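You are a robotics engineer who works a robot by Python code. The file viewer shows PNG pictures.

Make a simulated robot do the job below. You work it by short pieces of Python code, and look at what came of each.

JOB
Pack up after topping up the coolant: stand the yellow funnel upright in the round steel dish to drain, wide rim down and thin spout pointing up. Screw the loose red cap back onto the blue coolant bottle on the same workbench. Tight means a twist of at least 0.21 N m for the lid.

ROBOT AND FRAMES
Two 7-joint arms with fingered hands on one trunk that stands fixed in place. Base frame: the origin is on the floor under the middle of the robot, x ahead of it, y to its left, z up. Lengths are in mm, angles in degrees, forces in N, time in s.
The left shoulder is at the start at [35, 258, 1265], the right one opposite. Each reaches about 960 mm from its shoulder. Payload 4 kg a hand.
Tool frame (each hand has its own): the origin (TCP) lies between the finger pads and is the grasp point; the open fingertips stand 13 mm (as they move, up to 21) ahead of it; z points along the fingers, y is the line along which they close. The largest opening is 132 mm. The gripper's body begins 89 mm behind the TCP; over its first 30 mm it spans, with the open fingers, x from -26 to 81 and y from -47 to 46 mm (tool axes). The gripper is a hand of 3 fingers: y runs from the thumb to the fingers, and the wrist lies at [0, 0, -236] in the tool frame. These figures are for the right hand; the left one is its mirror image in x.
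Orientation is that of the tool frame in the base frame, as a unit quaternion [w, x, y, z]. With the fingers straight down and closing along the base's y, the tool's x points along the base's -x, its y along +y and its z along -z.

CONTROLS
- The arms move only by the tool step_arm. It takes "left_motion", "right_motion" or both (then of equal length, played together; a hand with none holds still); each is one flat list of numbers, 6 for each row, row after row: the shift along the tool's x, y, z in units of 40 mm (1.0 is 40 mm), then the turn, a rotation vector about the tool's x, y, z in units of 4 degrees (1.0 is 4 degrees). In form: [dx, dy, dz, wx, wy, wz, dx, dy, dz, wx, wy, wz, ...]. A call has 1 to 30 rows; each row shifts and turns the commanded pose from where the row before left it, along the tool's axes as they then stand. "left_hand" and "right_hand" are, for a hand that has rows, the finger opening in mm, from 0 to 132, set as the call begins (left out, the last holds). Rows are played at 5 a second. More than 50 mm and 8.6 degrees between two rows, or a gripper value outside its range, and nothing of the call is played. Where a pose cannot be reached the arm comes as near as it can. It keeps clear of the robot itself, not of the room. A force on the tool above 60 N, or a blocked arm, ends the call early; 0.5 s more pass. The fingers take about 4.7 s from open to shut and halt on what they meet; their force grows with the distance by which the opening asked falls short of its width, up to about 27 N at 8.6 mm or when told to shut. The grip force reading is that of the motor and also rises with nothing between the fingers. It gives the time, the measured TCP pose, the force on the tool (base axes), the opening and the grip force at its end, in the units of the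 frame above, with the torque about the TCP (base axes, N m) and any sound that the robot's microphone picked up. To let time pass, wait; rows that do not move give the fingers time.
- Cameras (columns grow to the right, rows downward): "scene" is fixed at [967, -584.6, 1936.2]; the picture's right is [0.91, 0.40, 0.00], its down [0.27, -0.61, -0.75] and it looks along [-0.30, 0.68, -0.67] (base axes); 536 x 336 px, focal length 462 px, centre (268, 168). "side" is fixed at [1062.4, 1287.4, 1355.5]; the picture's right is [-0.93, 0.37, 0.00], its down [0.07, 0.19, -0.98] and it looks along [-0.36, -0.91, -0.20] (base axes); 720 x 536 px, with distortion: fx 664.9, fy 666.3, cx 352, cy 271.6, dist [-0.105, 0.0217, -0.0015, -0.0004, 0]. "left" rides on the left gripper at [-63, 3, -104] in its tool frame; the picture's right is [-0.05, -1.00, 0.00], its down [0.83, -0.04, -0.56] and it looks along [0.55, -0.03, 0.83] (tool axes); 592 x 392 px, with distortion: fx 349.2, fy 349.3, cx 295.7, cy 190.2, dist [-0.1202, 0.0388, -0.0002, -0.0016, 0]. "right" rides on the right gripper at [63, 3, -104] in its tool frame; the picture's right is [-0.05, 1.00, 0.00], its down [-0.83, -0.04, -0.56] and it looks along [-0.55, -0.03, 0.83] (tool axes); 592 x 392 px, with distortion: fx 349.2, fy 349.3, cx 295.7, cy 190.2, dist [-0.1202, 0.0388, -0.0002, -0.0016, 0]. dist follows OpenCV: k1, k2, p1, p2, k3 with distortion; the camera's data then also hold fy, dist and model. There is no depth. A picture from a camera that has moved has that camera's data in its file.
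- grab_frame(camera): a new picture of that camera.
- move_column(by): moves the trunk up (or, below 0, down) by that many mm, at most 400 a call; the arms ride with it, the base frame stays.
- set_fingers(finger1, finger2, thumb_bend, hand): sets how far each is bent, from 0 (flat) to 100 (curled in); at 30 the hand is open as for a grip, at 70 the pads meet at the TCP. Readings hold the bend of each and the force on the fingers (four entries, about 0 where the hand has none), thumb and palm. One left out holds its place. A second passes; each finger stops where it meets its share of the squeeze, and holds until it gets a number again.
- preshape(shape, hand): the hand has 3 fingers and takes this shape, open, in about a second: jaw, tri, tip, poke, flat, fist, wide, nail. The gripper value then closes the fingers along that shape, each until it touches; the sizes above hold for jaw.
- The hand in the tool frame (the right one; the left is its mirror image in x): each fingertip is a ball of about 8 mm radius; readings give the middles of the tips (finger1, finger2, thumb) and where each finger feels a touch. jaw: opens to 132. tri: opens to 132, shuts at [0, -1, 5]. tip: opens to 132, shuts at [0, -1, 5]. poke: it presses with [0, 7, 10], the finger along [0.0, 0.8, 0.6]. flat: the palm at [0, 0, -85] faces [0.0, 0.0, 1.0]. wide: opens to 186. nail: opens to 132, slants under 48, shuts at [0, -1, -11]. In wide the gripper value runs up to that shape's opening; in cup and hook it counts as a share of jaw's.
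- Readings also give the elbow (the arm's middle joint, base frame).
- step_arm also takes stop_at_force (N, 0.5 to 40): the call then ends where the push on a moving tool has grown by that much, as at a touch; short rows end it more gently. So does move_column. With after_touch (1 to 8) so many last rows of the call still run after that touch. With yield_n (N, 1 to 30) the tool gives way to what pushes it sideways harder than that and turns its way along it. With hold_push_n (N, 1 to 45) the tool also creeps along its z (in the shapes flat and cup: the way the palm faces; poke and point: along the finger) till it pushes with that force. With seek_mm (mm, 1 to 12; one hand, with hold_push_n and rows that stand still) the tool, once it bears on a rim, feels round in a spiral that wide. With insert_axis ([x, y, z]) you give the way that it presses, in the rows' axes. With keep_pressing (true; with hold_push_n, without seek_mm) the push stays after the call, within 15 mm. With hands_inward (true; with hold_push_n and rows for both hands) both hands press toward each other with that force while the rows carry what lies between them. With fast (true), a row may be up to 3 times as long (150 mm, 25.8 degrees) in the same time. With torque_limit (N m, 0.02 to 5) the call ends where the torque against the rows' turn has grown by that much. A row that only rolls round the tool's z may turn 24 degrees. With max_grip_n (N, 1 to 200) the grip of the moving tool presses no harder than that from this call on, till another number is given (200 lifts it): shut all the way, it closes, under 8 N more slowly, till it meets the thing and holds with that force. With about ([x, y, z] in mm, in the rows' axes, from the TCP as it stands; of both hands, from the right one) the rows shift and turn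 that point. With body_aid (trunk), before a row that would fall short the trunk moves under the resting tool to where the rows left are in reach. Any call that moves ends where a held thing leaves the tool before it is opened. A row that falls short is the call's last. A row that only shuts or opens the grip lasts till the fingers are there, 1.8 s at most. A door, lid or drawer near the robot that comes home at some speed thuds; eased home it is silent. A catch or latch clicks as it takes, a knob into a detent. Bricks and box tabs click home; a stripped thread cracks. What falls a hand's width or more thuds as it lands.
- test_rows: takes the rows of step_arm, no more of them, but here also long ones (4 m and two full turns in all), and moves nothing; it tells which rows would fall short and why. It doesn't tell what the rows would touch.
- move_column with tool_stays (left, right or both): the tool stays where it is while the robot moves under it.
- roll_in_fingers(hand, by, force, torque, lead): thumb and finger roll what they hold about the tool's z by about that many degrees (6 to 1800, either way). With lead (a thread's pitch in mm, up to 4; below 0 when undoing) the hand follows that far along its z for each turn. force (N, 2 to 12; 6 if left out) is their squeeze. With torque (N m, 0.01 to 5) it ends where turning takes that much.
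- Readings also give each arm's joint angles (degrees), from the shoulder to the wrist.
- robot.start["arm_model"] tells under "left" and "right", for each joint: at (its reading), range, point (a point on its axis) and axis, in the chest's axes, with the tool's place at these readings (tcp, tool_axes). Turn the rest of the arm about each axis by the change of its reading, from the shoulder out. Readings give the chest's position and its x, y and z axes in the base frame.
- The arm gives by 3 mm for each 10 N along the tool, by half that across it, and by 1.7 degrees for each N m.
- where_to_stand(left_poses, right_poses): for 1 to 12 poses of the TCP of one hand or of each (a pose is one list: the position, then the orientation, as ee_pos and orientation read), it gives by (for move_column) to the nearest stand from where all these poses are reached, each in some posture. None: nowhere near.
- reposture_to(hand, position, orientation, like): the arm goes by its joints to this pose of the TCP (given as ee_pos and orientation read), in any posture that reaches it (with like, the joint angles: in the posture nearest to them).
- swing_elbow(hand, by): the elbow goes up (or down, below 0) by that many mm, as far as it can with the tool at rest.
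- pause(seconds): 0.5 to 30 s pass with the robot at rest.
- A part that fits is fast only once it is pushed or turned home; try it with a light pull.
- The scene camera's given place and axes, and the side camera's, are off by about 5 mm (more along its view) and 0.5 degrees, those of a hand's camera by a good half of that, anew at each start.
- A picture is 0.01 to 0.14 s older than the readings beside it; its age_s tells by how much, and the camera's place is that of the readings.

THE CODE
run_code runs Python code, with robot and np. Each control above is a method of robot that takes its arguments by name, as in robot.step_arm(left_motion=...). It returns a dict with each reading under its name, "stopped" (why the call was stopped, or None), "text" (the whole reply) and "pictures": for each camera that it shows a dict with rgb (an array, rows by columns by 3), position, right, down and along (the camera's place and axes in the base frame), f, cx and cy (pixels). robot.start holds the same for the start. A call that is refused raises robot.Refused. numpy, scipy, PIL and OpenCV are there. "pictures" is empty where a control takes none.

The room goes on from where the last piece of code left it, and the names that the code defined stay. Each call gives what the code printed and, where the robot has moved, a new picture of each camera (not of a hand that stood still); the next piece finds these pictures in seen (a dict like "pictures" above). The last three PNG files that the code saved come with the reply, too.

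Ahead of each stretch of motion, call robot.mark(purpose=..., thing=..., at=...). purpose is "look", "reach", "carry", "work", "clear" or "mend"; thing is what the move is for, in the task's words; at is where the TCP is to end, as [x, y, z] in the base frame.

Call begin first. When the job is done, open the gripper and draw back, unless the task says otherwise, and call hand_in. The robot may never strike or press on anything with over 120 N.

Request:
begin()

```text
The code runs in /workdir/runs/start0.
t: 0.0
left_ee_pos: [417.8, 342.0, 1266.1]
left_orientation: [0.0, -0.001, 1.0, 0.0]
left_force: [0.1, 0.3, 0.4]
left_wrist_torque: [-0.01, -0.02, -0.01]
left_width: 131.9
left_finger_force: 0.2
left_shape: jaw
left_bend: [30.0, 30.0, 30.0]
left_finger forces: [0.1, 0.1, 0.0, 0.1, 0.1, 0.0]
left_fingertips: [[-11.5, 74.3, 4.5], [11.5, 73.7, 5.1], [0.4, -75.4, 4.0]]
left_joint angles: [-5.7, 120.5, 39.3, 120.0, 129.6, -95.7, 135.6]
left_elbow: [90.3, 542.2, 1450.6]
right_ee_pos: [415.2, 7.0, 1278.3]
right_orientation: [0.0, 0.0, 1.0, 0.0]
right_force: [0.1, 0.1, 1.3]
right_wrist_torque: [0.02, 0.01, 0.01]
right_width: 131.8
right_finger_force: 0.0
right_shape: jaw
right_bend: [30.0, 30.0, 30.0]
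right_finger forces: [0.0, 0.0, 0.0, 0.1, 0.0, 0.1]
right_fingertips: [[11.8, 73.9, 4.2], [-12.5, 74.3, 4.9], [0.7, -75.5, 4.7]]
right_joint angles: [106.4, 18.0, -62.7, 106.9, 111.9, -115.2, 6.7]
right_elbow: [354.6, -337.6, 1350.8]
trunk travel left (down, up): [-294.0, 168.0]
chest position: [-0.9, 1.3, 1267.1]
chest axes: [[0.997, -0.0001, -0.0768], [0.0, 1.0, -0.0014], [0.0768, 0.0013, 0.997]]
at 0 s; pictures: scene, right, left, side
```

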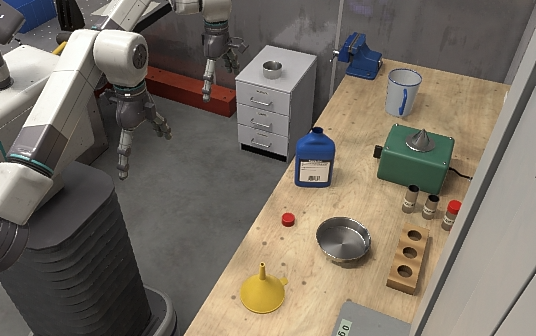

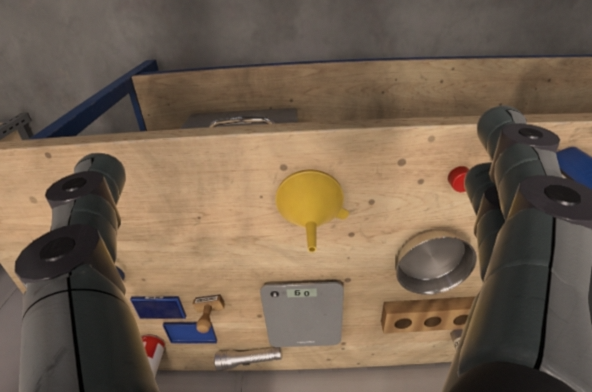

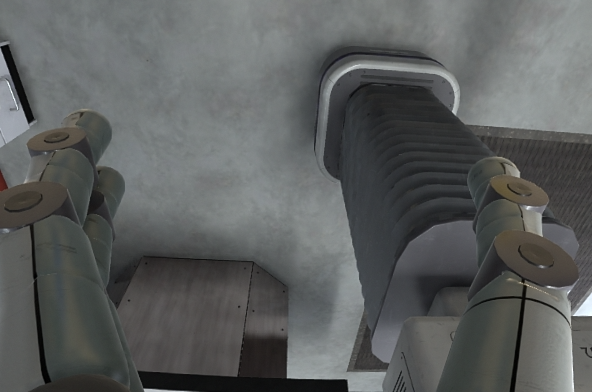

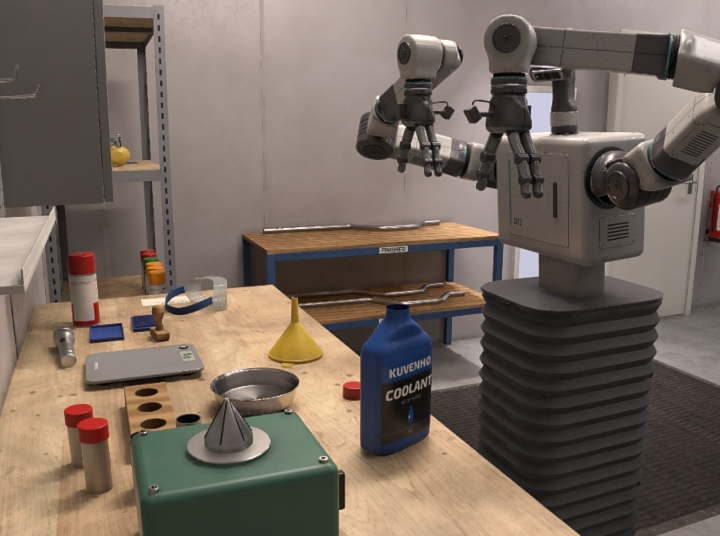

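```python
import cv2, json
from PIL import Image
S=robot.start
print(S.keys())
for k,p in S['pictures'].items():
    print(k,{a:(b if a!='rgb' else b.shape) for a,b in p.items()})
print(S['arm_model'])
def crop(p,x0,y0,x1,y1,s,name,grid=10):
    im=p['rgb'][y0:y1,x0:x1]
    im=cv2.resize(im,None,fx=s,fy=s,interpolation=cv2.INTER_CUBIC).copy()
    if grid:
        for x in range((x0//grid+1)*grid,x1,grid):
            X=int((x-x0+.5)*s); cv2.line(im,(X,0),(X,6),(255,255,0),1)
            if x%(2*grid)==0: cv2.putText(im,str(x),(X-12,18),0,.38,(255,255,0),1)
        for y in range((y0//grid+1)*grid,y1,grid):
            Y=int((y-y0+.5)*s); cv2.line(im,(0,Y),(6,Y),(255,255,0),1)
            if y%(2*grid)==0: cv2.putText(im,str(y),(8,Y+4),0,.38,(255,255,0),1)
    Image.fromarray(im).save(name)
P=S['pictures']
crop(P['scene'],220,110,400,330,5,'a.png')
crop(P['side'],190,280,450,470,5,'b.png')
crop(P['right'],260,130,592,310,4,'c.png')
```

```text
dict_keys(['stopped', 'text', 't', 'left_ee_pos', 'left_orientation', 'left_force', 'left_wrist_torque', 'left_width', 'left_finger_force', 'left_shape', 'left_bend', 'left_finger forces', 'left_fingertips', 'left_joint angles', 'left_elbow', 'right_ee_pos', 'right_orientation', 'right_force', 'right_wrist_torque', 'right_width', 'right_finger_force', 'right_shape', 'right_bend', 'right_finger forces', 'right_fingertips', 'right_joint angles', 'right_elbow', 'trunk travel left (down, up)', 'chest position', 'chest axes', 'pictures', 'arm_model'])
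scene {'position': array([ 967. , -584.6, 1936.2]), 'right': array([0.9146, 0.4044, 0.    ]), 'down': array([ 0.2695, -0.6095, -0.7456]), 'along': array([-0.3015,  0.6819, -0.6664]), 'f': 461.6, 'cx': 268.0, 'cy': 168.0, 'age_s': 0.057, 'rgb': (336, 536, 3)}
right {'position': array([ 351.9,    9.3, 1384. ]), 'right': array([5.210e-02, 9.987e-01, 5.000e-04]), 'down': array([ 0.8314, -0.0437,  0.554 ]), 'along': array([ 0.5532, -0.0285, -0.8326]), 'f': 349.2, 'cx': 295.7, 'cy': 190.2, 'fy': 349.3, 'dist': array([-0.1202,  0.0388, -0.0002, -0.0016,  0.    ]), 'model': 'radial', 'age_s': 0.045, 'rgb': (392, 592, 3)}
left {'position': array([ 480.3,  345.8, 1372.1]), 'right': array([ 5.320e-02, -9.986e-01, -7.000e-04]), 'down': array([-0.8307, -0.0447,  0.555 ]), 'along': array([-0.5542, -0.029 , -0.8319]), 'f': 349.2, 'cx': 295.7, 'cy': 190.2, 'fy': 349.3, 'dist': array([-0.1202,  0.0388, -0.0002, -0.0016,  0.    ]), 'model': 'radial', 'age_s': 0.045, 'rgb': (392, 592, 3)}
side {'position': array([1062.4, 1287.4, 1355.5]), 'right': array([-0.9303,  0.3668,  0.    ]), 'down': array([ 0.0732,  0.1856, -0.9799]), 'along': array([-0.3595, -0.9116, -0.1995]), 'f': 664.9, 'cx': 352.0, 'cy': 271.6, 'fy': 666.3, 'dist': array([-0.105 ,  0.0217, -0.0015, -0.0004,  0.    ]), 'model': 'radial', 'age_s': 0.056, 'rgb': (536, 720, 3)}
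{'left': {'at': [-5.66, 120.54, 39.34, 120.01, 129.61, -95.68, 135.56], 'range': [[-66.0, 170.0], [-23.0, 147.0], [-147.0, 147.0], [2.0, 144.0], [-164.0, 164.0], [-115.0, 115.0], [-172.0, 172.0]], 'point': [[36.3, 182.9, 0.9], [36.3, 256.5, 1.0], [41.2, 344.2, 52.7], [78.7, 538.6, 188.0], [174.9, 472.4, 227.4], [395.3, 338.3, 269.8], [399.7, 338.4, 215.0]], 'axis': [[0.0001, -1.0, -0.0013], [0.9954, 0.0002, -0.0958], [-0.0486, -0.8606, -0.507], [0.5672, 0.394, -0.7232], [-0.6876, 0.7099, -0.1525], [-0.7109, -0.701, -0.0577], [-0.0791, -0.0018, 0.9969]], 'slides': [False, False, False, False, False, False, False], 'tcp': [414.1, 338.7, 34.2], 'tool_axes': [[-0.9969, -0.0012, -0.0791], [-0.0013, 1.0, 0.0017], [0.0791, 0.0018, -0.9969]]}, 'right': {'at': [106.41, 17.95, -62.75, 106.89, 111.9, -115.15, 6.67], 'range': [[-66.0, 170.0], [-23.0, 147.0], [-147.0, 147.0], [2.0, 144.0], [-164.0, 164.0], [-115.0, 115.0], [-172.0, 172.0]], 'point': [[36.3, -186.3, 0.4], [36.3, -259.9, 0.3], [129.2, -291.3, 27.9], [350.2, -338.0, 108.7], [362.4, -232.6, 171.3], [391.8, 2.5, 282.0], [396.0, 2.6, 227.2]], 'axis': [[0.0001, -1.0, -0.0013], [0.2852, 0.0013, -0.9585], [0.9118, -0.3085, 0.2709], [-0.3888, -0.4368, 0.8112], [-0.1387, 0.8982, 0.4171], [0.9901, 0.1168, 0.0776], [0.0779, 0.0018, -0.997]], 'slides': [False, False, False, False, False, False, False], 'tcp': [410.2, 2.9, 46.4], 'tool_axes': [[-0.997, -0.0006, -0.0779], [-0.0007, 1.0, 0.0018], [0.0779, 0.0018, -0.997]]}}
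at 0 s; pictures: a.png, b.png, c.png
```

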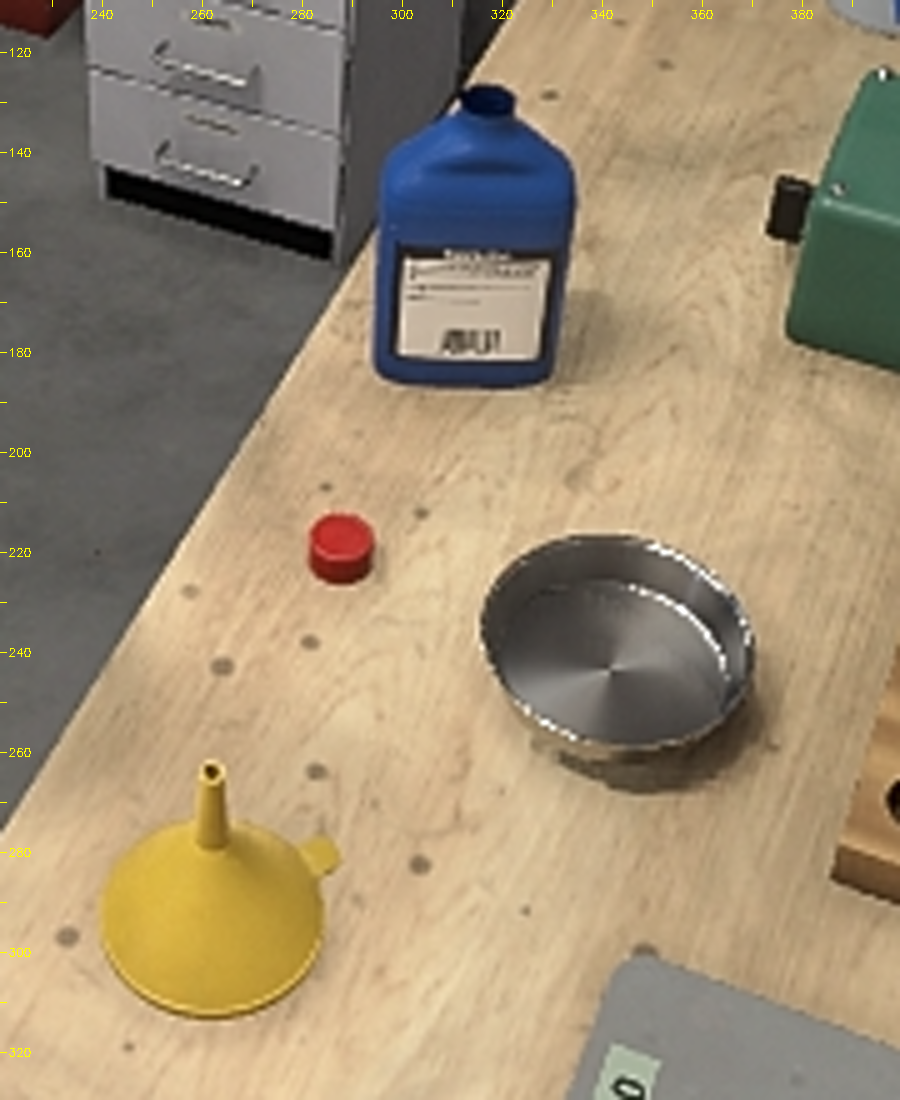

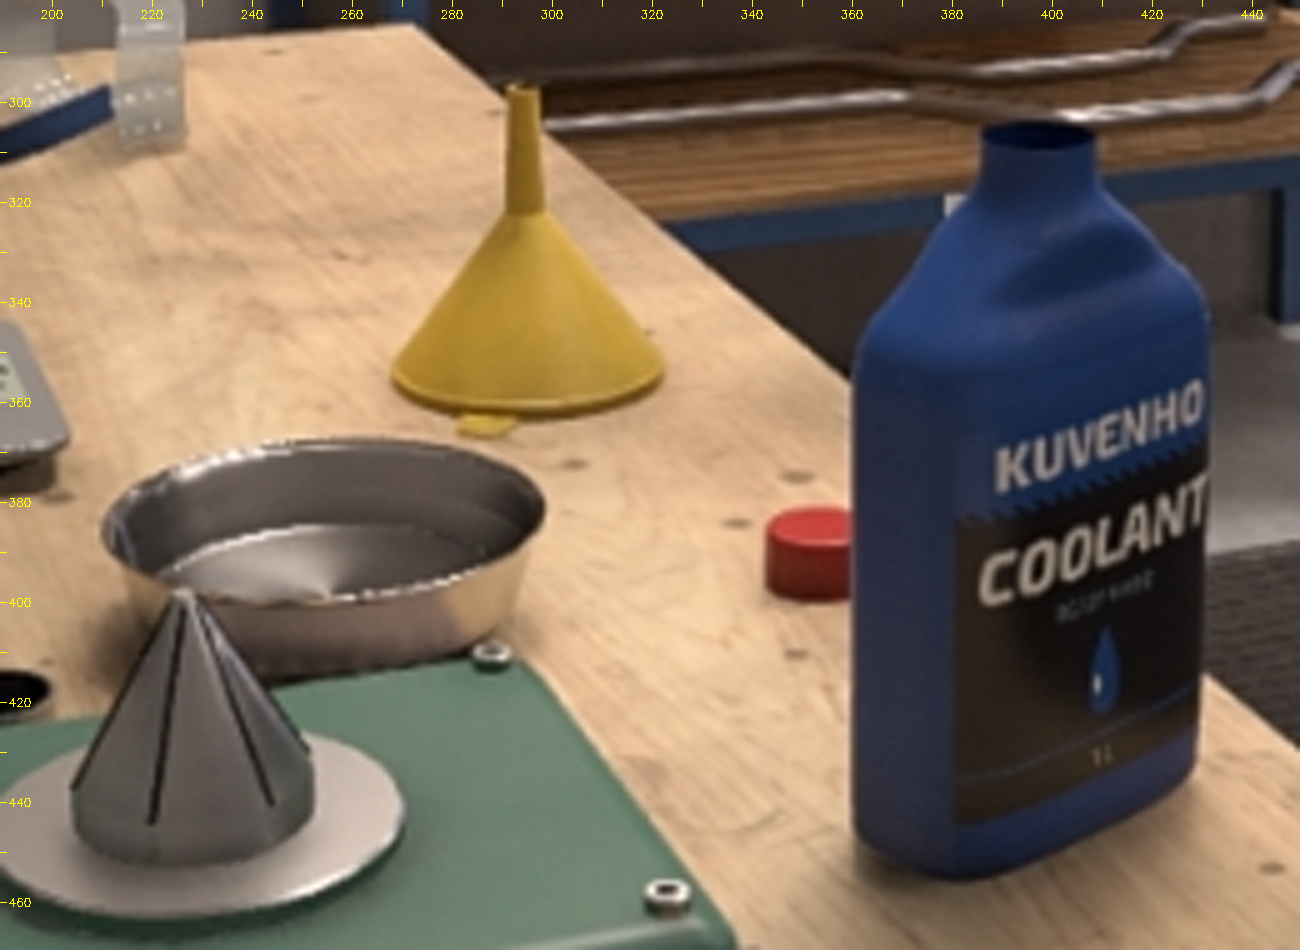

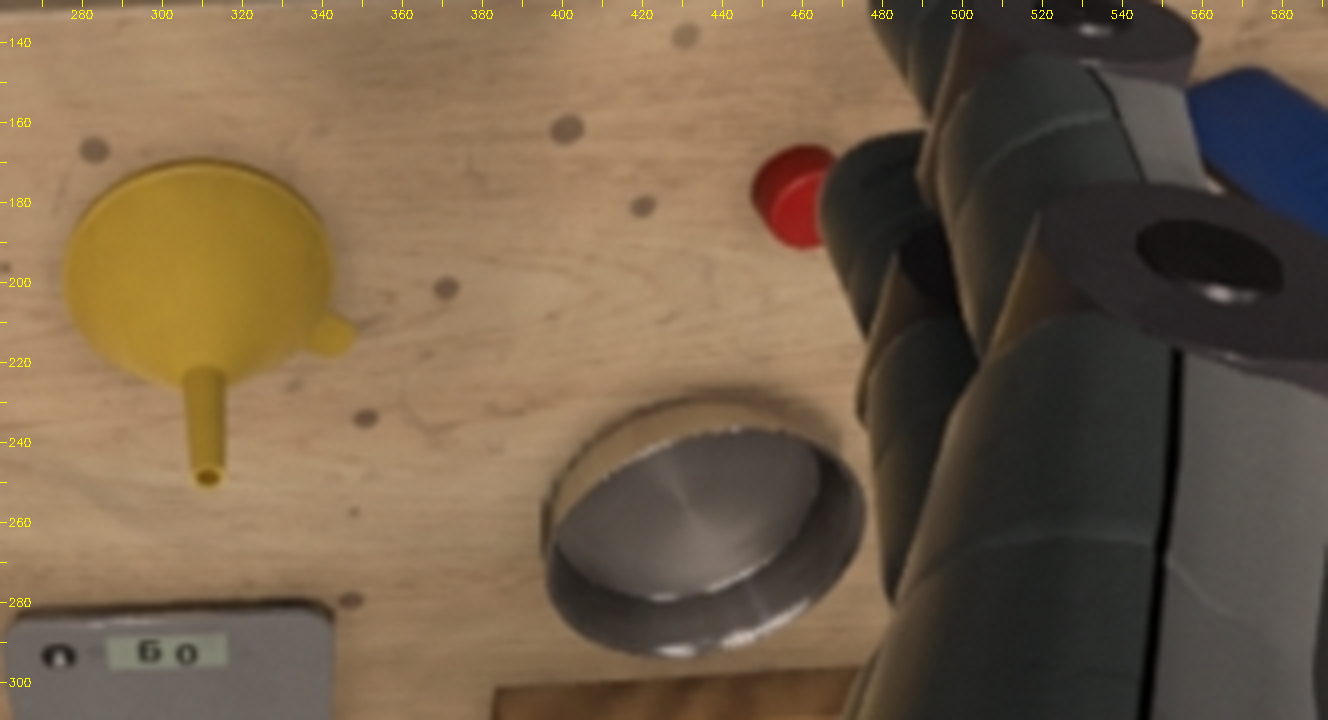

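```python
from scipy.optimize import least_squares
from scipy.spatial.transform import Rotation as Rot
def KD(p):
    K=np.array([[p['f'],0,p['cx']],[0,p.get('fy',p['f']),p['cy']],[0,0,1.]])
    return K,np.array(p.get('dist',np.zeros(5)),float)
def RM(p):
    M=np.array([p['right'],p['down'],p['along']],float)
    u,s,v=np.linalg.svd(M); return u@v
def ray(p,uv):
    K,D=KD(p)
    n=cv2.undistortPoints(np.array([[uv]],float),K,D)[0,0]
    d=RM(p).T@np.array([n[0],n[1],1]); return np.array(p['position'],float),d/np.linalg.norm(d)
def proj(p,X):
    K,D=KD(p); X=np.atleast_2d(np.array(X,float))
    c=(X-p['position'])@RM(p).T
    return cv2.projectPoints(c.reshape(-1,1,3),np.zeros(3),np.zeros(3),K,D)[0].reshape(-1,2)
def tri(obs):
    A=np.zeros((3,3));b=np.zeros(3)
    for p,uv in obs:
        o,d=ray(p,uv);M=np.eye(3)-np.outer(d,d);A+=M;b+=M@o
    X=np.linalg.solve(A,b)
    return X,[np.round(proj(p,X)[0]-uv,1).tolist() for p,uv in obs]
def onz(p,uv,z):
    o,d=ray(p,uv);return o+d*(z-o[2])/d[2]
def A_(x,y):return (220+x/5-.5,110+y/5-.5)
def B_(x,y):return (190+x/5-.5,280+y/5-.5)
def C_(x,y):return (260+x/4-.5,130+y/4-.5)
F={'spout':dict(scene=A_(211,771),side=B_(523,88),right=C_(207,477)),
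'dishc':dict(scene=A_(612,674),side=B_(333,596),right=C_(692,512)),
'captop':dict(scene=A_(342,537),side=B_(817,526),right=C_(806,211)),
'neck':dict(scene=A_(488,100),side=B_(1039,135)),
'k1':dict(scene=A_(222,666),side=B_(797,476),right=C_(567,129)),
'k2':dict(scene=A_(310,642),side=B_(736,523),right=C_(643,206)),
'k3':dict(scene=A_(316,771),side=B_(573,464),right=C_(446,288)),
'k4':dict(scene=A_(420,864),right=C_(365,418)),
'k5':dict(scene=A_(67,936),right=C_(94,150)),
'k6':dict(scene=A_(190,591),right=C_(685,36)),
'k7':dict(scene=A_(645,949),right=C_(351,600),side=B_(58,497)),
'k8':dict(scene=A_(326,487),side=B_(797,654)),
'tab':dict(scene=A_(322,856),side=B_(487,426),right=C_(333,336)),
}
for k,o in F.items():
    X,e=tri([(P[c],uv) for c,uv in o.items()]);print(k,X.round(1),e)
```

```text
spout [ 685.    15.6 1033.8] [[-0.1, 1.6], [1.5, -0.2], [1.6, 1.9]]
dishc [825.6 244.1 920.6] [[0.1, 0.6], [0.3, -0.3], [0.7, 0.2]]
captop [654.7 262.7 930.2] [[-0.3, 2.5], [1.0, -1.1], [3.8, 1.2]]
neck [ 664.1  459.9 1120.3] [[0.7, 0.8], [1.8, -1.3]]
k1 [623.3 164.6 910.8] [[0.1, 1.9], [1.3, -1.0], [2.3, 0.8]]
k2 [661.7 201.  909.9] [[0.0, 1.9], [1.4, -0.9], [2.3, 1.0]]
k3 [698.8 121.  910. ] [[0.1, 1.7], [1.6, -0.6], [1.6, 1.2]]
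k4 [767.9  89.3 910.6] [[-0.8, 0.9], [1.5, 1.0]]
k5 [620.6 -23.3 914.4] [[-0.4, 0.3], [0.6, 0.4]]
k6 [582.5 203.5 917.6] [[-0.9, 1.1], [2.5, 1.4]]
k7 [891.8  87.8 908.9] [[-0.1, 1.7], [1.4, 1.7], [1.7, 0.2]]
k8 [652.8 305.8 912.1] [[7.5, 6.5], [15.4, -8.3]]
tab [720.8  72.9 911.3] [[-0.3, 1.0], [0.9, -0.0], [1.1, 1.3]]
at 0 s; pictures: none, as the robot has not moved
```

```python
F['k8']=dict(scene=A_(326,487))
del F['k8']
def adj(p,v):
    q=dict(p);q['position']=np.array(p['position'])+v[:3]
    M=RM(p)@Rot.from_rotvec(np.radians(v[3:])).as_matrix().T
    q['right'],q['down'],q['along']=M;return q
names=list(F);cams=['scene','side','right']
X0=np.array([tri([(P[c],uv) for c,uv in F[k].items()])[0] for k in names])
def res(v):
    r=[];Q={c:adj(P[c],v[6*i:6*i+6]) for i,c in enumerate(cams)}
    for i,c in enumerate(cams):
        s=.55 if c=='right' else 1
        r+=list(v[6*i:6*i+3]/(3.5*s))+list(v[6*i+3:6*i+6]/(.35*s))
    X=v[19:].reshape(-1,3)
    for k,x in zip(names,X):
        for c,uv in F[k].items(): r+=list((proj(Q[c],x)[0]-uv)/(.3 if k[0]=='k' or k=='spout' else .7))
        if k[0]=='k': r.append((x[2]-v[18])/.2)
    return np.array(r)
o=least_squares(res,np.r_[np.zeros(18),910,X0.ravel()],loss='soft_l1')
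print(o.x[:18].reshape(3,6).round(2),o.x[18],o.cost)
Q={c:adj(P[c],o.x[6*i:6*i+6]) for i,c in enumerate(cams)}
for k,ob in F.items():
    X,e=tri([(Q[c],uv) for c,uv in ob.items()]);print(k,X.round(1),e)
zt=o.x[18]
print('funnel rim')
for c,f,pts in [('scene',A_,[(101,918),(324,918),(212,1017)]),('right',C_,[(64,270),(332,270),(200,158)]),('side',B_,[(391,373),(665,369),(528,416)])]:
    print(c,[onz(Q[c],f(*q),zt).round(1) for q in pts])
print('bottle base')
for c,f,pts in [('scene',A_,[(385,380),(460,386),(540,386)]),('side',B_,[(858,845),(950,880),(1000,872),(1190,783)])]:
    print(c,[onz(Q[c],f(*q),zt).round(1) for q in pts])
print('edge',[onz(Q['scene'],A_(*q),zt).round(1) for q in [(0,835),(340,265),(522,0)]])
```

```text
[[ 0.31 -0.05 -5.57 -0.23 -0.43  0.12]
 [ 1.51  0.3  -0.68  0.26 -0.02  0.06]
 [-0.53 -0.08  1.34 -0.04 -0.09  0.02]] 901.8542230727542 9.888346304559475
spout [ 690.2   13.7 1026.2] [[-0.0, 0.1], [0.0, -0.1], [0.2, -0.0]]
dishc [830.5 243.5 913.8] [[0.1, -1.3], [-1.2, 0.0], [-1.4, -1.3]]
captop [659.  262.5 922.3] [[-0.3, 0.4], [-0.2, -0.1], [1.0, 0.2]]
neck [ 666.5  454.2 1112.1] [[-0.1, -0.1], [-0.1, 0.1]]
k1 [627.8 163.8 902.1] [[-0.0, 0.0], [0.0, 0.0], [0.0, 0.0]]
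k2 [666.2 200.4 901.7] [[-0.0, -0.0], [0.0, 0.0], [-0.0, 0.0]]
k3 [703.8 119.9 901.8] [[0.1, -0.1], [0.1, 0.0], [-0.2, 0.0]]
k4 [775.6  88.1 901.1] [[0.0, -0.0], [-0.0, -0.0]]
k5 [627.7 -25.7 902.2] [[0.1, -0.1], [-0.2, -0.2]]
k6 [588.4 205.9 902.5] [[-0.0, 0.0], [0.1, 0.0]]
k7 [897.4  86.4 902. ] [[-0.1, 0.2], [0.2, 0.1], [0.1, -0.0]]
tab [726.   71.4 903.1] [[-0.4, -0.5], [-0.6, 0.4], [-0.3, 0.1]]
funnel rim
scene [array([638.5,  -9.5, 901.9]), array([742.4,  37.1, 901.9]), array([713.4, -37.2, 901.9])]
right [array([685.7, -42.3, 901.9]), array([691.6,  70.8, 901.9]), array([634.1,  16.7, 901.9])]
side [array([742.8, -11.2, 901.9]), array([633.6,  24.8, 901.9]), array([704.4,  60.6, 901.9])]
bottle base
scene [array([627.6, 416.5, 901.9]), array([673. , 431.1, 901.9]), array([719.5, 452. , 901.9])]
side [array([722.1, 456.5, 901.9]), array([705.7, 486.6, 901.9]), array([690.2, 487.5, 901.9]), array([611.8, 456. , 901.9])]
edge [array([567.5,  13.6, 901.9]), array([559.6, 507.3, 901.9]), array([571.1, 851.5, 901.9])]
at 0 s; pictures: none, as the robot has not moved
```

```python
th=np.linspace(0,2*np.pi,721)
def circ(c,r): return np.c_[c[0]+r*np.cos(th),c[1]+r*np.sin(th),np.full_like(th,c[2])]
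def dpoly(poly,uv):
    a=poly[:-1];b=poly[1:];d=b-a;t=np.clip(((uv-a)*d).sum(1)/((d*d).sum(1)+1e-12),0,1)
    return np.linalg.norm(a+t[:,None]*d-uv,axis=1).min()
def fitc(obs,x0,z=None):
    def f(v):
        c=circ([v[0],v[1],v[2] if z is None else z],v[3]);r=[]
        for p,pts in obs:
            pl=proj(p,c); r+=[dpoly(pl,np.array(u)) for u in pts]
        return r
    o=least_squares(f,x0,diff_step=1e-5);return o.x.round(1),np.round(o.fun,1)
dish=fitc([(Q['scene'],[A_(*q) for q in [(481,635),(755,655),(605,535),(625,757),(530,715),(700,567),(525,565),(720,725)]]),
(Q['side'],[B_(*q) for q in [(102,530),(547,510),(350,436),(300,603),(220,455),(440,580)]]),
(Q['right'],[C_(*q) for q in [(547,555),(866,515),(735,428),(680,655),(620,455),(790,615)]])],[830,243,945,72]);print(dish)
dishb=fitc([(Q['scene'],[A_(*q) for q in [(610,583),(660,596),(700,626),(722,670),(560,589)]]),
(Q['side'],[B_(*q) for q in [(310,526),(240,537),(175,570),(400,527),(480,548)]]),
(Q['right'],[C_(*q) for q in [(660,598),(735,581),(590,575),(810,505)]])],[830,243,905,62]);print(dishb)
cap=fitc([(Q['scene'],[A_(*q) for q in [(310,537),(374,537),(342,513),(342,560)]]),
(Q['side'],[B_(*q) for q in [(766,528),(817,507),(817,545)]]),
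(Q['right'],[C_(*q) for q in [(772,213),(803,249),(810,174)]])],[659,262,923,18]);print(cap)
neck=fitc([(Q['scene'],[A_(*q) for q in [(461,100),(516,101),(488,85),(488,117)]]),
(Q['side'],[B_(*q) for q in [(981,136),(1098,135),(1039,120),(1039,152)]])],[666,454,1112,16]);print(neck)
fr=fitc([(Q['scene'],[A_(*q) for q in [(101,918),(324,918),(212,1018),(135,985),(290,985)]]),(Q['right'],[C_(*q) for q in [(64,270),(332,270),(200,158)]]),(Q['side'],[B_(*q) for q in [(391,373),(665,369),(528,414)]])],[690,14,904,56]);print(fr)
def over(p,curves,box,s,name):
    x0,y0,x1,y1=box
    im=cv2.resize(p['rgb'][y0:y1,x0:x1],None,fx=s,fy=s,interpolation=cv2.INTER_CUBIC).copy()
    for c in curves:
        u=(proj(p,c)+.5-[x0,y0])*s
        cv2.polylines(im,[np.round(u*16).astype(np.int32)],False,(0,255,0),1,cv2.LINE_AA,4)
    Image.fromarray(im).save(name)
def rrect(c,a,b,r,ang,z):
    pts=[]
    for sx,sy,t0 in [(1,1,0),(-1,1,90),(-1,-1,180),(1,-1,270)]:
        for t in np.radians(np.linspace(t0,t0+90,8)): pts.append([sx*(a-r)+r*np.cos(t),sy*(b-r)+r*np.sin(t)])
    pts.append(pts[0]);pts=np.array(pts);an=np.radians(ang)
    pts=pts@np.array([[np.cos(an),np.sin(an)],[-np.sin(an),np.cos(an)]])+c[:2]
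    return np.c_[pts,np.full(len(pts),z)]
N=np.array([666.5,454.2,1112])
cv=[circ(dish[0],dish[0][3]),circ(dishb[0],dishb[0][3]),circ(cap[0],cap[0][3]),circ([*cap[0][:2],zt],cap[0][3]),circ(neck[0],neck[0][3]),circ(fr[0],fr[0][3]),rrect(N,55,27,12,21,zt+4),rrect(N,55,27,12,21,1050),circ([690,14,980],7.5),circ([*N[:2],1097],16.5)]
over(Q['scene'],cv,(220,110,400,330),5,'a.png');over(Q['side'],cv,(190,280,450,470),5,'b.png')
```

```text
(array([830. , 241.3, 941.9,  74.9]), array([0.3, 0.1, 0.1, 1.5, 0.3, 0.2, 1.8, 0.3, 0.3, 0.4, 0.8, 0.2, 0.1,
       0.8, 1.3, 1.1, 0.3, 0. , 1.3, 0.4]))
(array([830.1, 244.3, 917. ,  59.3]), array([0.3, 0.2, 0.2, 0.4, 0.2, 0.1, 0.1, 0.8, 0. , 0.5, 0.5, 0.4, 0. ,
       0.1]))
(array([658.6, 264.6, 922.8,  18.5]), array([0.1, 0.2, 0.1, 0. , 0.1, 0. , 0.2, 0.2, 0.1, 0.2]))
(array([ 666.3,  454.4, 1112. ,   16.6]), array([0.4, 0. , 0.5, 0. , 0. , 0.2, 0.3, 0.2]))
(array([690. ,  14. , 904.8,  56.8]), array([0.1, 0.1, 0.6, 0.5, 0.2, 0.3, 0.2, 0.5, 0.3, 0. , 0.4]))
at 0 s; pictures: a.png, b.png
```

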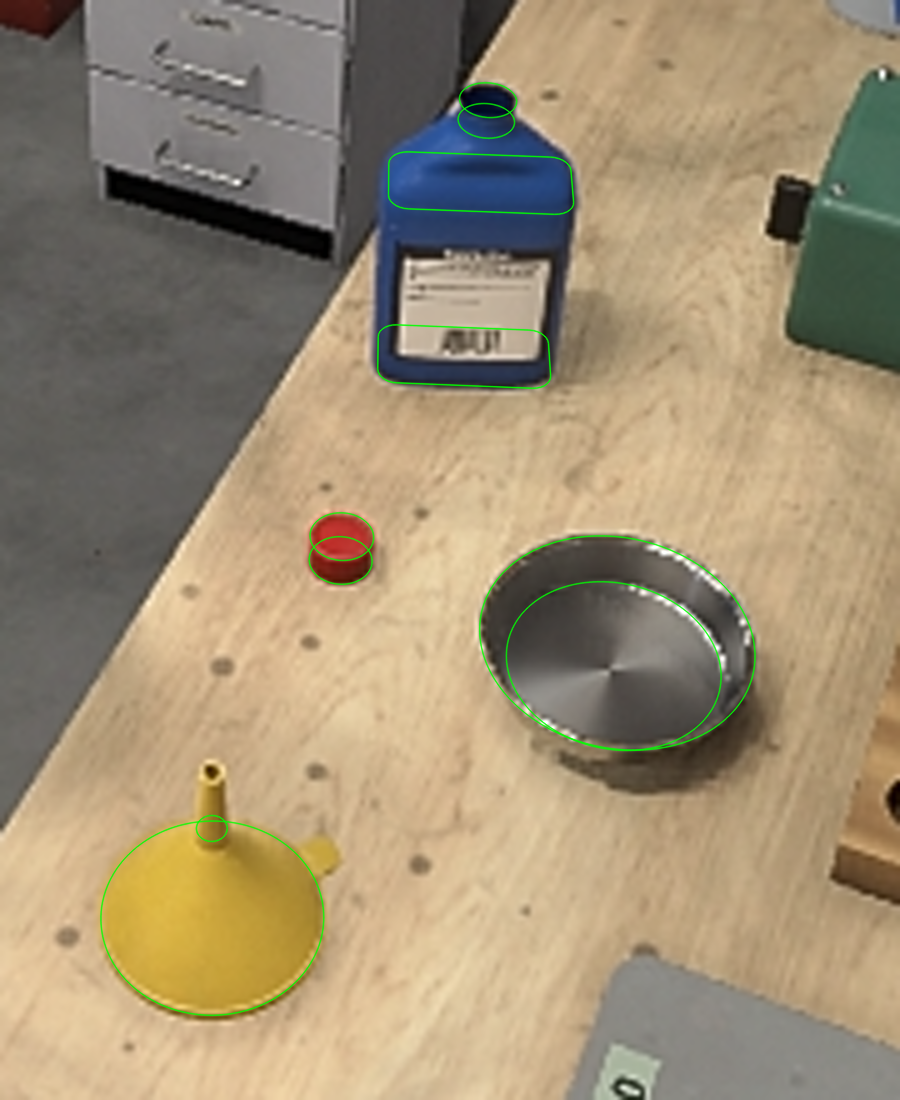

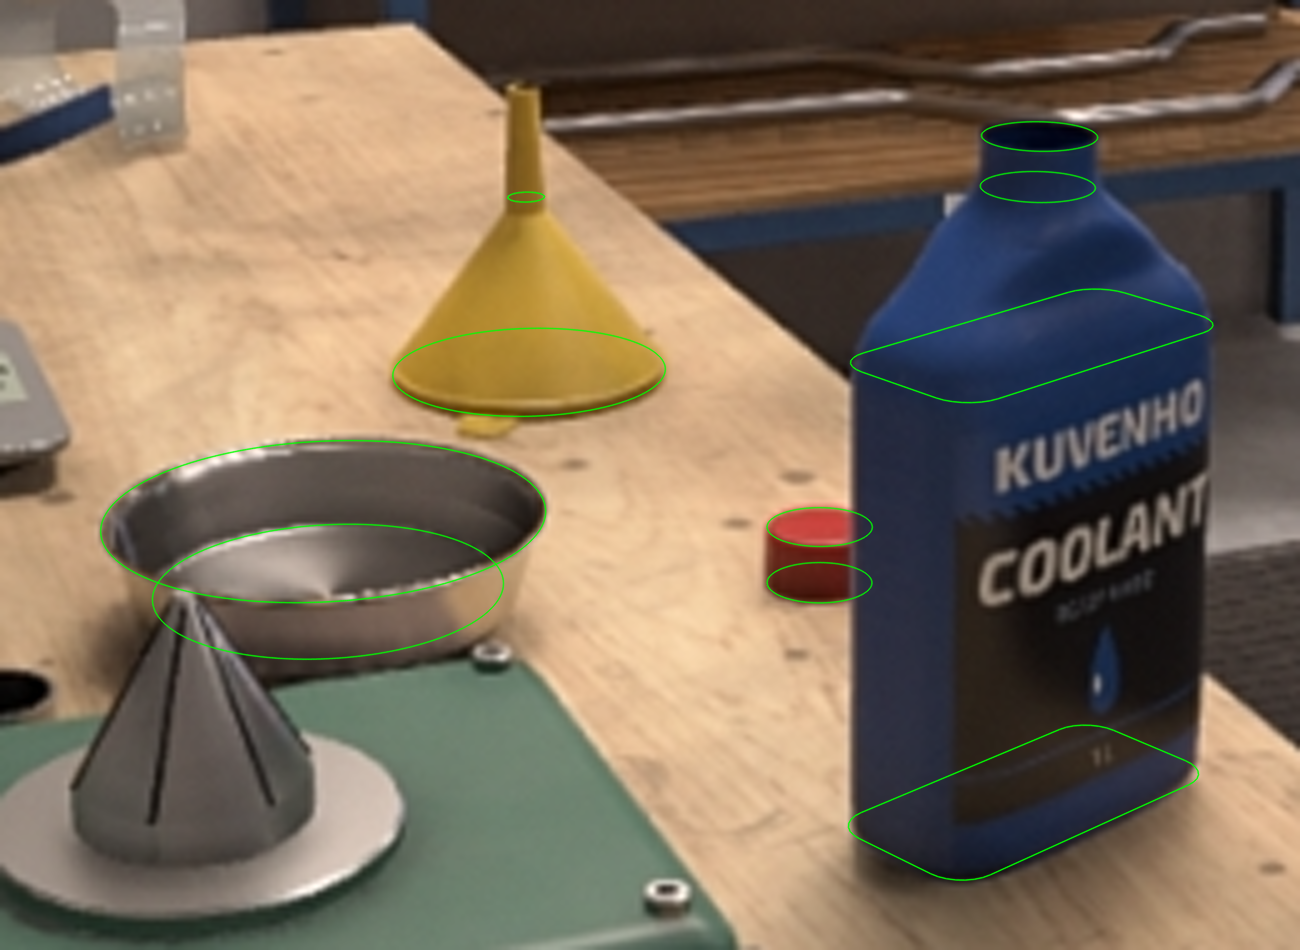

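```python
def quat(R):
    q=Rot.from_matrix(R).as_quat();return [q[3],q[0],q[1],q[2]]
def Rq(q): return Rot.from_quat([q[1],q[2],q[3],q[0]]).as_matrix()
def ori(head,tilt,roll=0):
    # tilt: 0 = straight down, 90 = horizontal along heading; roll about tool z
    R0=np.diag([-1.,1,-1])
    return Rot.from_euler('z',head,degrees=True).as_matrix()@Rot.from_euler('y',-tilt,degrees=True).as_matrix()@R0@Rot.from_euler('z',roll,degrees=True).as_matrix()
def pose(p,R): return [float(a) for a in list(p)+quat(R)]
def wts(**k):
    try:
        r=robot.where_to_stand(**k);return r
    except robot.Refused as e: return str(e)
print(wts(left_poses=[pose([666,454,1112],ori(0,0))]))
for x in [700,740,760,780,800,830,860,900]:
    print(x,wts(left_poses=[pose([x,243,1015],ori(0,0,180))])['text'])
for z in [960,1000,1030]:
  for h in [21,30,40]:
    for roll in [0,180]:
        print(z,h,roll,wts(right_poses=[pose([638,443,z],ori(h,90,roll))])['text'])
crop(P['scene'],305,205,385,275,12,'a.png');crop(P['side'],200,355,310,425,11,'b.png');crop(P['right'],385,215,490,305,10,'c.png')
```

```text
{'stopped': None, 'text': 'by: -100.0', 'by': -100.0, 'pictures': {}}
700 by: -200.0
740 by: -200.0
760 by: -200.0
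780 by: None
800 by: None
830 by: None
860 by: None
900 by: None
960 21 0 by: None
960 21 180 by: None
960 30 0 by: None
960 30 180 by: None
960 40 0 by: None
960 40 180 by: None
1000 21 0 by: None
1000 21 180 by: None
1000 30 0 by: None
1000 30 180 by: None
1000 40 0 by: None
1000 40 180 by: None
1030 21 0 by: None
1030 21 180 by: None
1030 30 0 by: None
1030 30 180 by: None
1030 40 0 by: None
1030 40 180 by: None
at 0 s; pictures: scene, side, a.png, b.png, c.png
```

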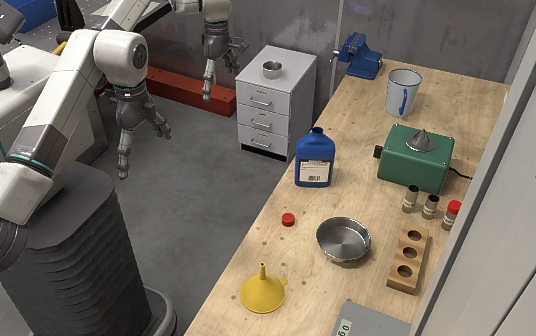

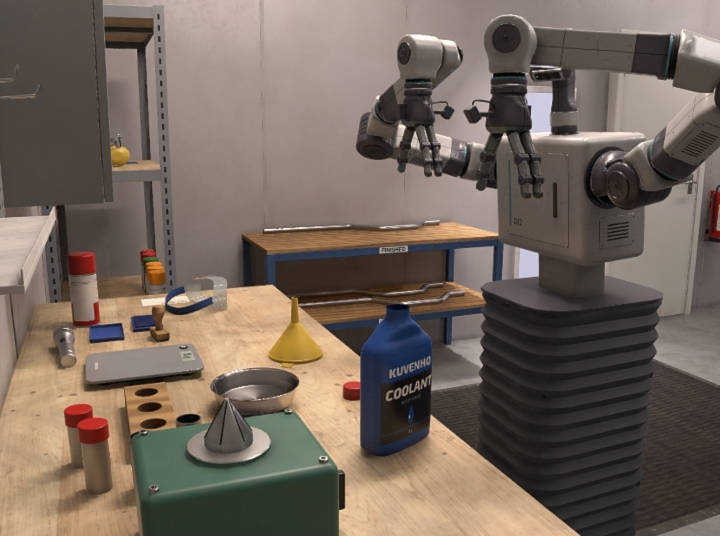

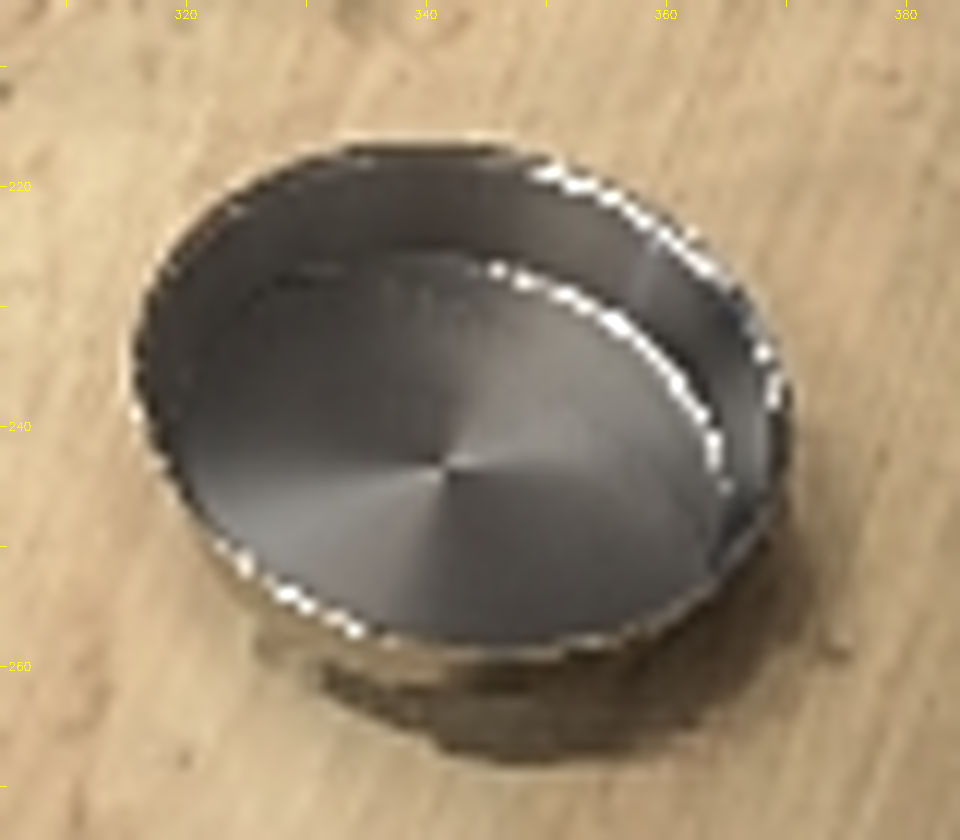

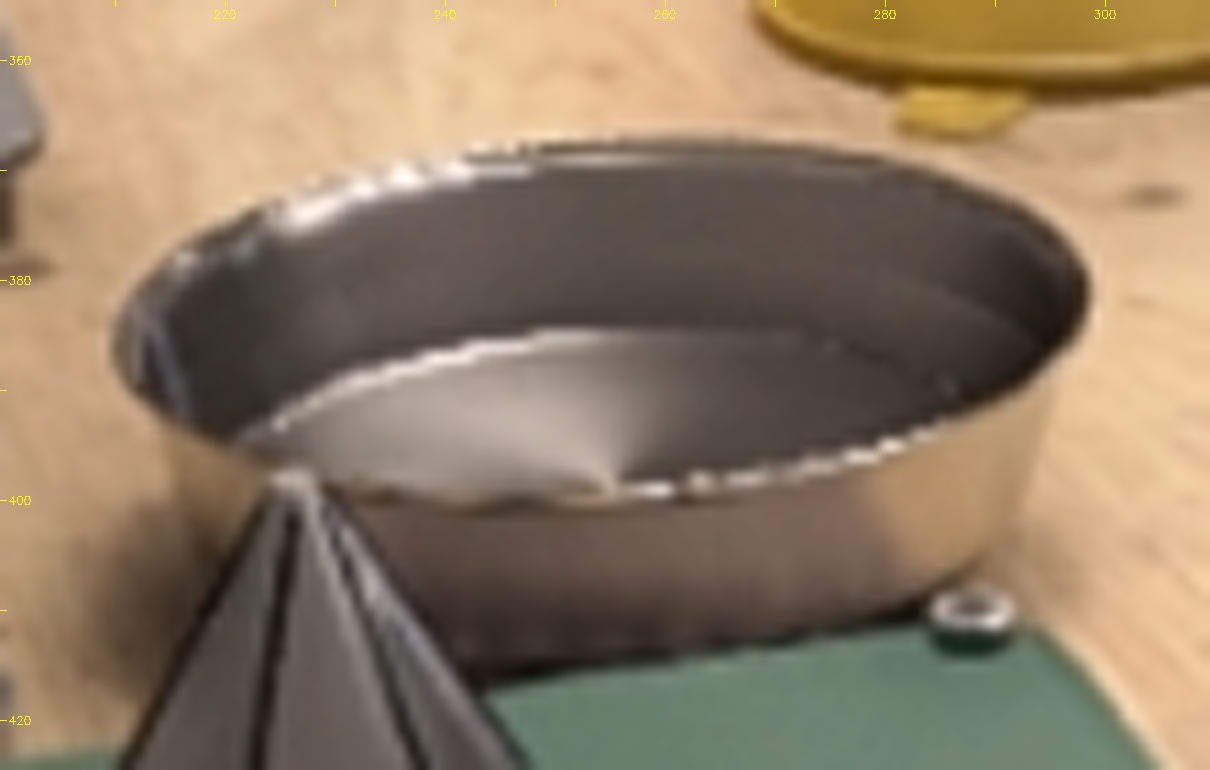

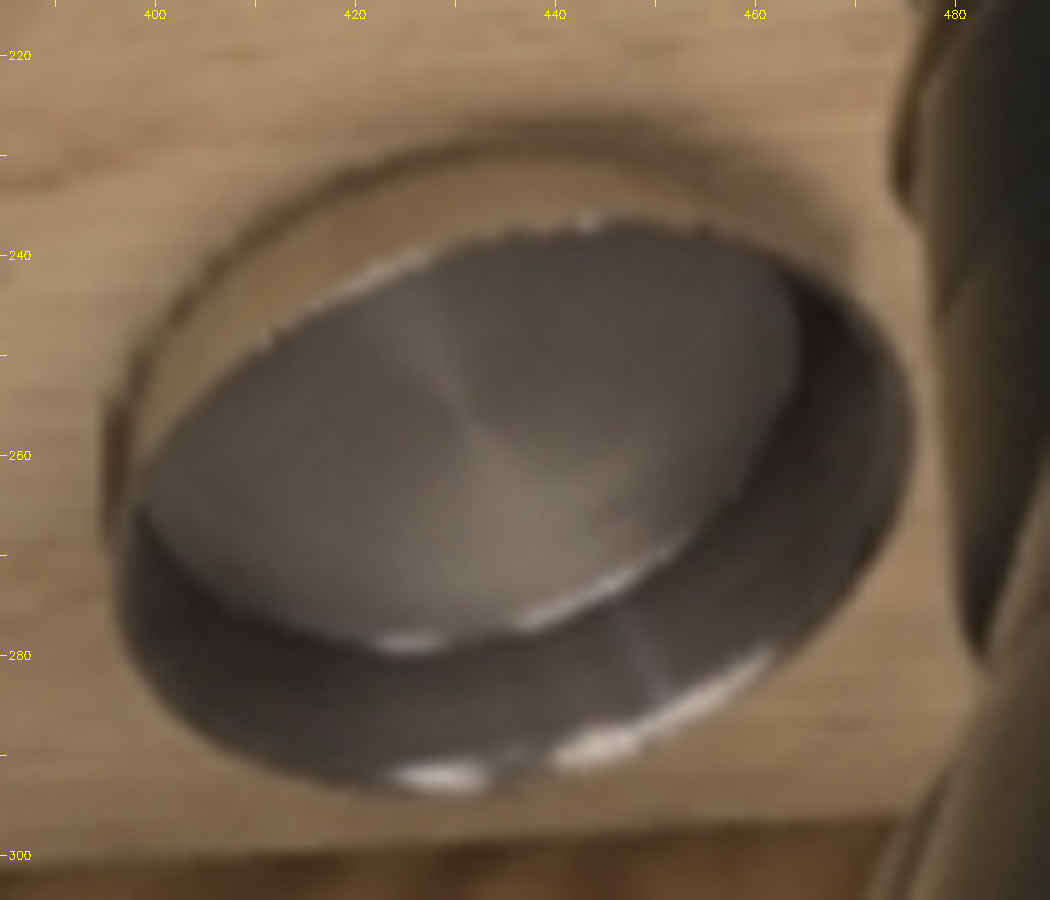

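```python
def mk(x0,y0,s): return lambda x,y:(x0+x/s-.5,y0+y/s-.5)
a=mk(305,205,12);b=mk(200,355,11);c=mk(385,215,10)
rim=[(Q['scene'],[a(*q) for q in [(132,365),(793,420),(430,143),(500,660),(290,600),(660,232),(232,205),(715,580),(165,465),(390,647)]]),
(Q['side'],[b(*q) for q in [(112,345),(1091,292),(680,140),(520,507),(330,187),(880,458),(230,447),(950,185)]]),
(Q['right'],[c(*q) for q in [(115,590),(916,430),(620,218),(440,796),(270,340),(770,665),(200,727),(800,268)]])]
fl=[(Q['scene'],[a(*q) for q in [(497,270),(565,293),(615,322),(678,385),(715,450),(728,490),(320,266)]]),
(Q['side'],[b(*q) for q in [(275,423),(350,385),(460,352),(570,333),(830,346),(950,385)]]),
(Q['right'],[c(*q) for q in [(408,645),(540,617),(620,582),(150,515),(250,605),(795,340),(740,485)]])]
def tcirc(v):
    return circ([0,0,0],v[3])@Rot.from_rotvec(np.radians([v[4],v[5],0])).as_matrix().T+v[:3]
def fitt(obs,x0):
    def f(v):
        cc=tcirc(v);r=[]
        for p,pts in obs:
            pl=proj(p,cc); r+=[dpoly(pl,np.array(u)) for u in pts]
        return r
    o=least_squares(f,x0);return o.x.round(1),np.round(o.fun,1)
print(fitc(rim,[830,243,945,72]));print(fitt(rim,[830,243,945,72,.1,.1]))
print(fitc(fl,[830,243,915,60]));print(fitt(fl,[830,243,915,60,.1,.1]))
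print(tri([(Q['scene'],a(446,467)),(Q['side'],b(620,492)),(Q['right'],c(475,425))]))
# reach of right hand
for h in [21,35,50]:
    for d in [0,20,40,60,80,100,130]:
        p=np.array([666,454,1000.])-d*np.array([np.cos(np.radians(h)),np.sin(np.radians(h)),0])
        print(h,d,p.round(),[wts(right_poses=[pose([p[0],p[1],z],ori(h,t,0))])['by'] for z,t in [(1000,90),(1000,75),(1040,90),(1040,80)]])
```

```text
(array([830.2, 242.8, 942.1,  74.4]), array([0.3, 0.2, 0.1, 0.7, 0.4, 1.3, 0.6, 0.2, 0.3, 0.9, 0.2, 0.4, 0.5,
       0.6, 0.2, 0.3, 0.6, 0. , 0.4, 0.7, 0.2, 0.7, 0.7, 0. , 0.8, 0.6]))
(array([ 8.302e+02,  2.427e+02,  9.422e+02,  7.440e+01, -2.000e-01,
        0.000e+00]), array([0.3, 0.2, 0. , 0.7, 0.4, 1.2, 0.6, 0.2, 0.3, 0.9, 0.2, 0.4, 0.4,
       0.4, 0. , 0.2, 0.6, 0.1, 0.4, 0.8, 0.2, 0.7, 0.6, 0.1, 0.8, 0.6]))
(array([829.6, 243.5, 914.3,  62.7]), array([0.6, 0.5, 0.4, 0.4, 0.1, 0.7, 0.1, 0.4, 0.2, 0. , 0.3, 0.2, 0.1,
       0.5, 0.2, 0.2, 0.2, 0.8, 0.1, 0.3]))
(array([ 8.303e+02,  2.436e+02,  9.145e+02,  6.250e+01, -1.000e-01,
        7.000e-01]), array([0.6, 0.5, 0.4, 0.5, 0. , 0.5, 0.1, 0.3, 0.1, 0. , 0.3, 0. , 0. ,
       0.5, 0.3, 0.3, 0.2, 0.8, 0.2, 0.3]))
(array([830.08610749, 244.07545663, 913.5891295 ]), [[0.2, -0.5], [-0.7, -0.3], [-0.6, -1.0]])
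21 0 [ 666.  454. 1000.] [None, None, None, None]
21 20 [ 647.  447. 1000.] [None, None, None, None]
21 40 [ 629.  440. 1000.] [None, None, None, None]
21 60 [ 610.  432. 1000.] [None, None, None, None]
21 80 [ 591.  425. 1000.] [None, None, None, None]
21 100 [ 573.  418. 1000.] [None, None, None, None]
21 130 [ 545.  407. 1000.] [None, None, None, None]
35 0 [ 666.  454. 1000.] [None, None, None, None]
35 20 [ 650.  443. 1000.] [None, None, None, None]
35 40 [ 633.  431. 1000.] [None, None, None, None]
35 60 [ 617.  420. 1000.] [-200.0, None, None, None]
35 80 [ 600.  408. 1000.] [-200.0, -200.0, -200.0, -200.0]
35 100 [ 584.  397. 1000.] [-200.0, -200.0, -200.0, -200.0]
35 130 [ 560.  379. 1000.] [-200.0, -200.0, -200.0, -200.0]
50 0 [ 666.  454. 1000.] [None, None, None, None]
50 20 [ 653.  439. 1000.] [None, None, None, None]
50 40 [ 640.  423. 1000.] [-100.0, -100.0, -100.0, -100.0]
50 60 [ 627.  408. 1000.] [-100.0, -200.0, -200.0, -200.0]
50 80 [ 615.  393. 1000.] [-200.0, -200.0, -200.0, -200.0]
50 100 [ 602.  377. 1000.] [-200.0, -200.0, -200.0, -200.0]
50 130 [ 582.  354. 1000.] [-100.0, -100.0, -100.0, -100.0]
at 0 s; pictures: scene, side
```

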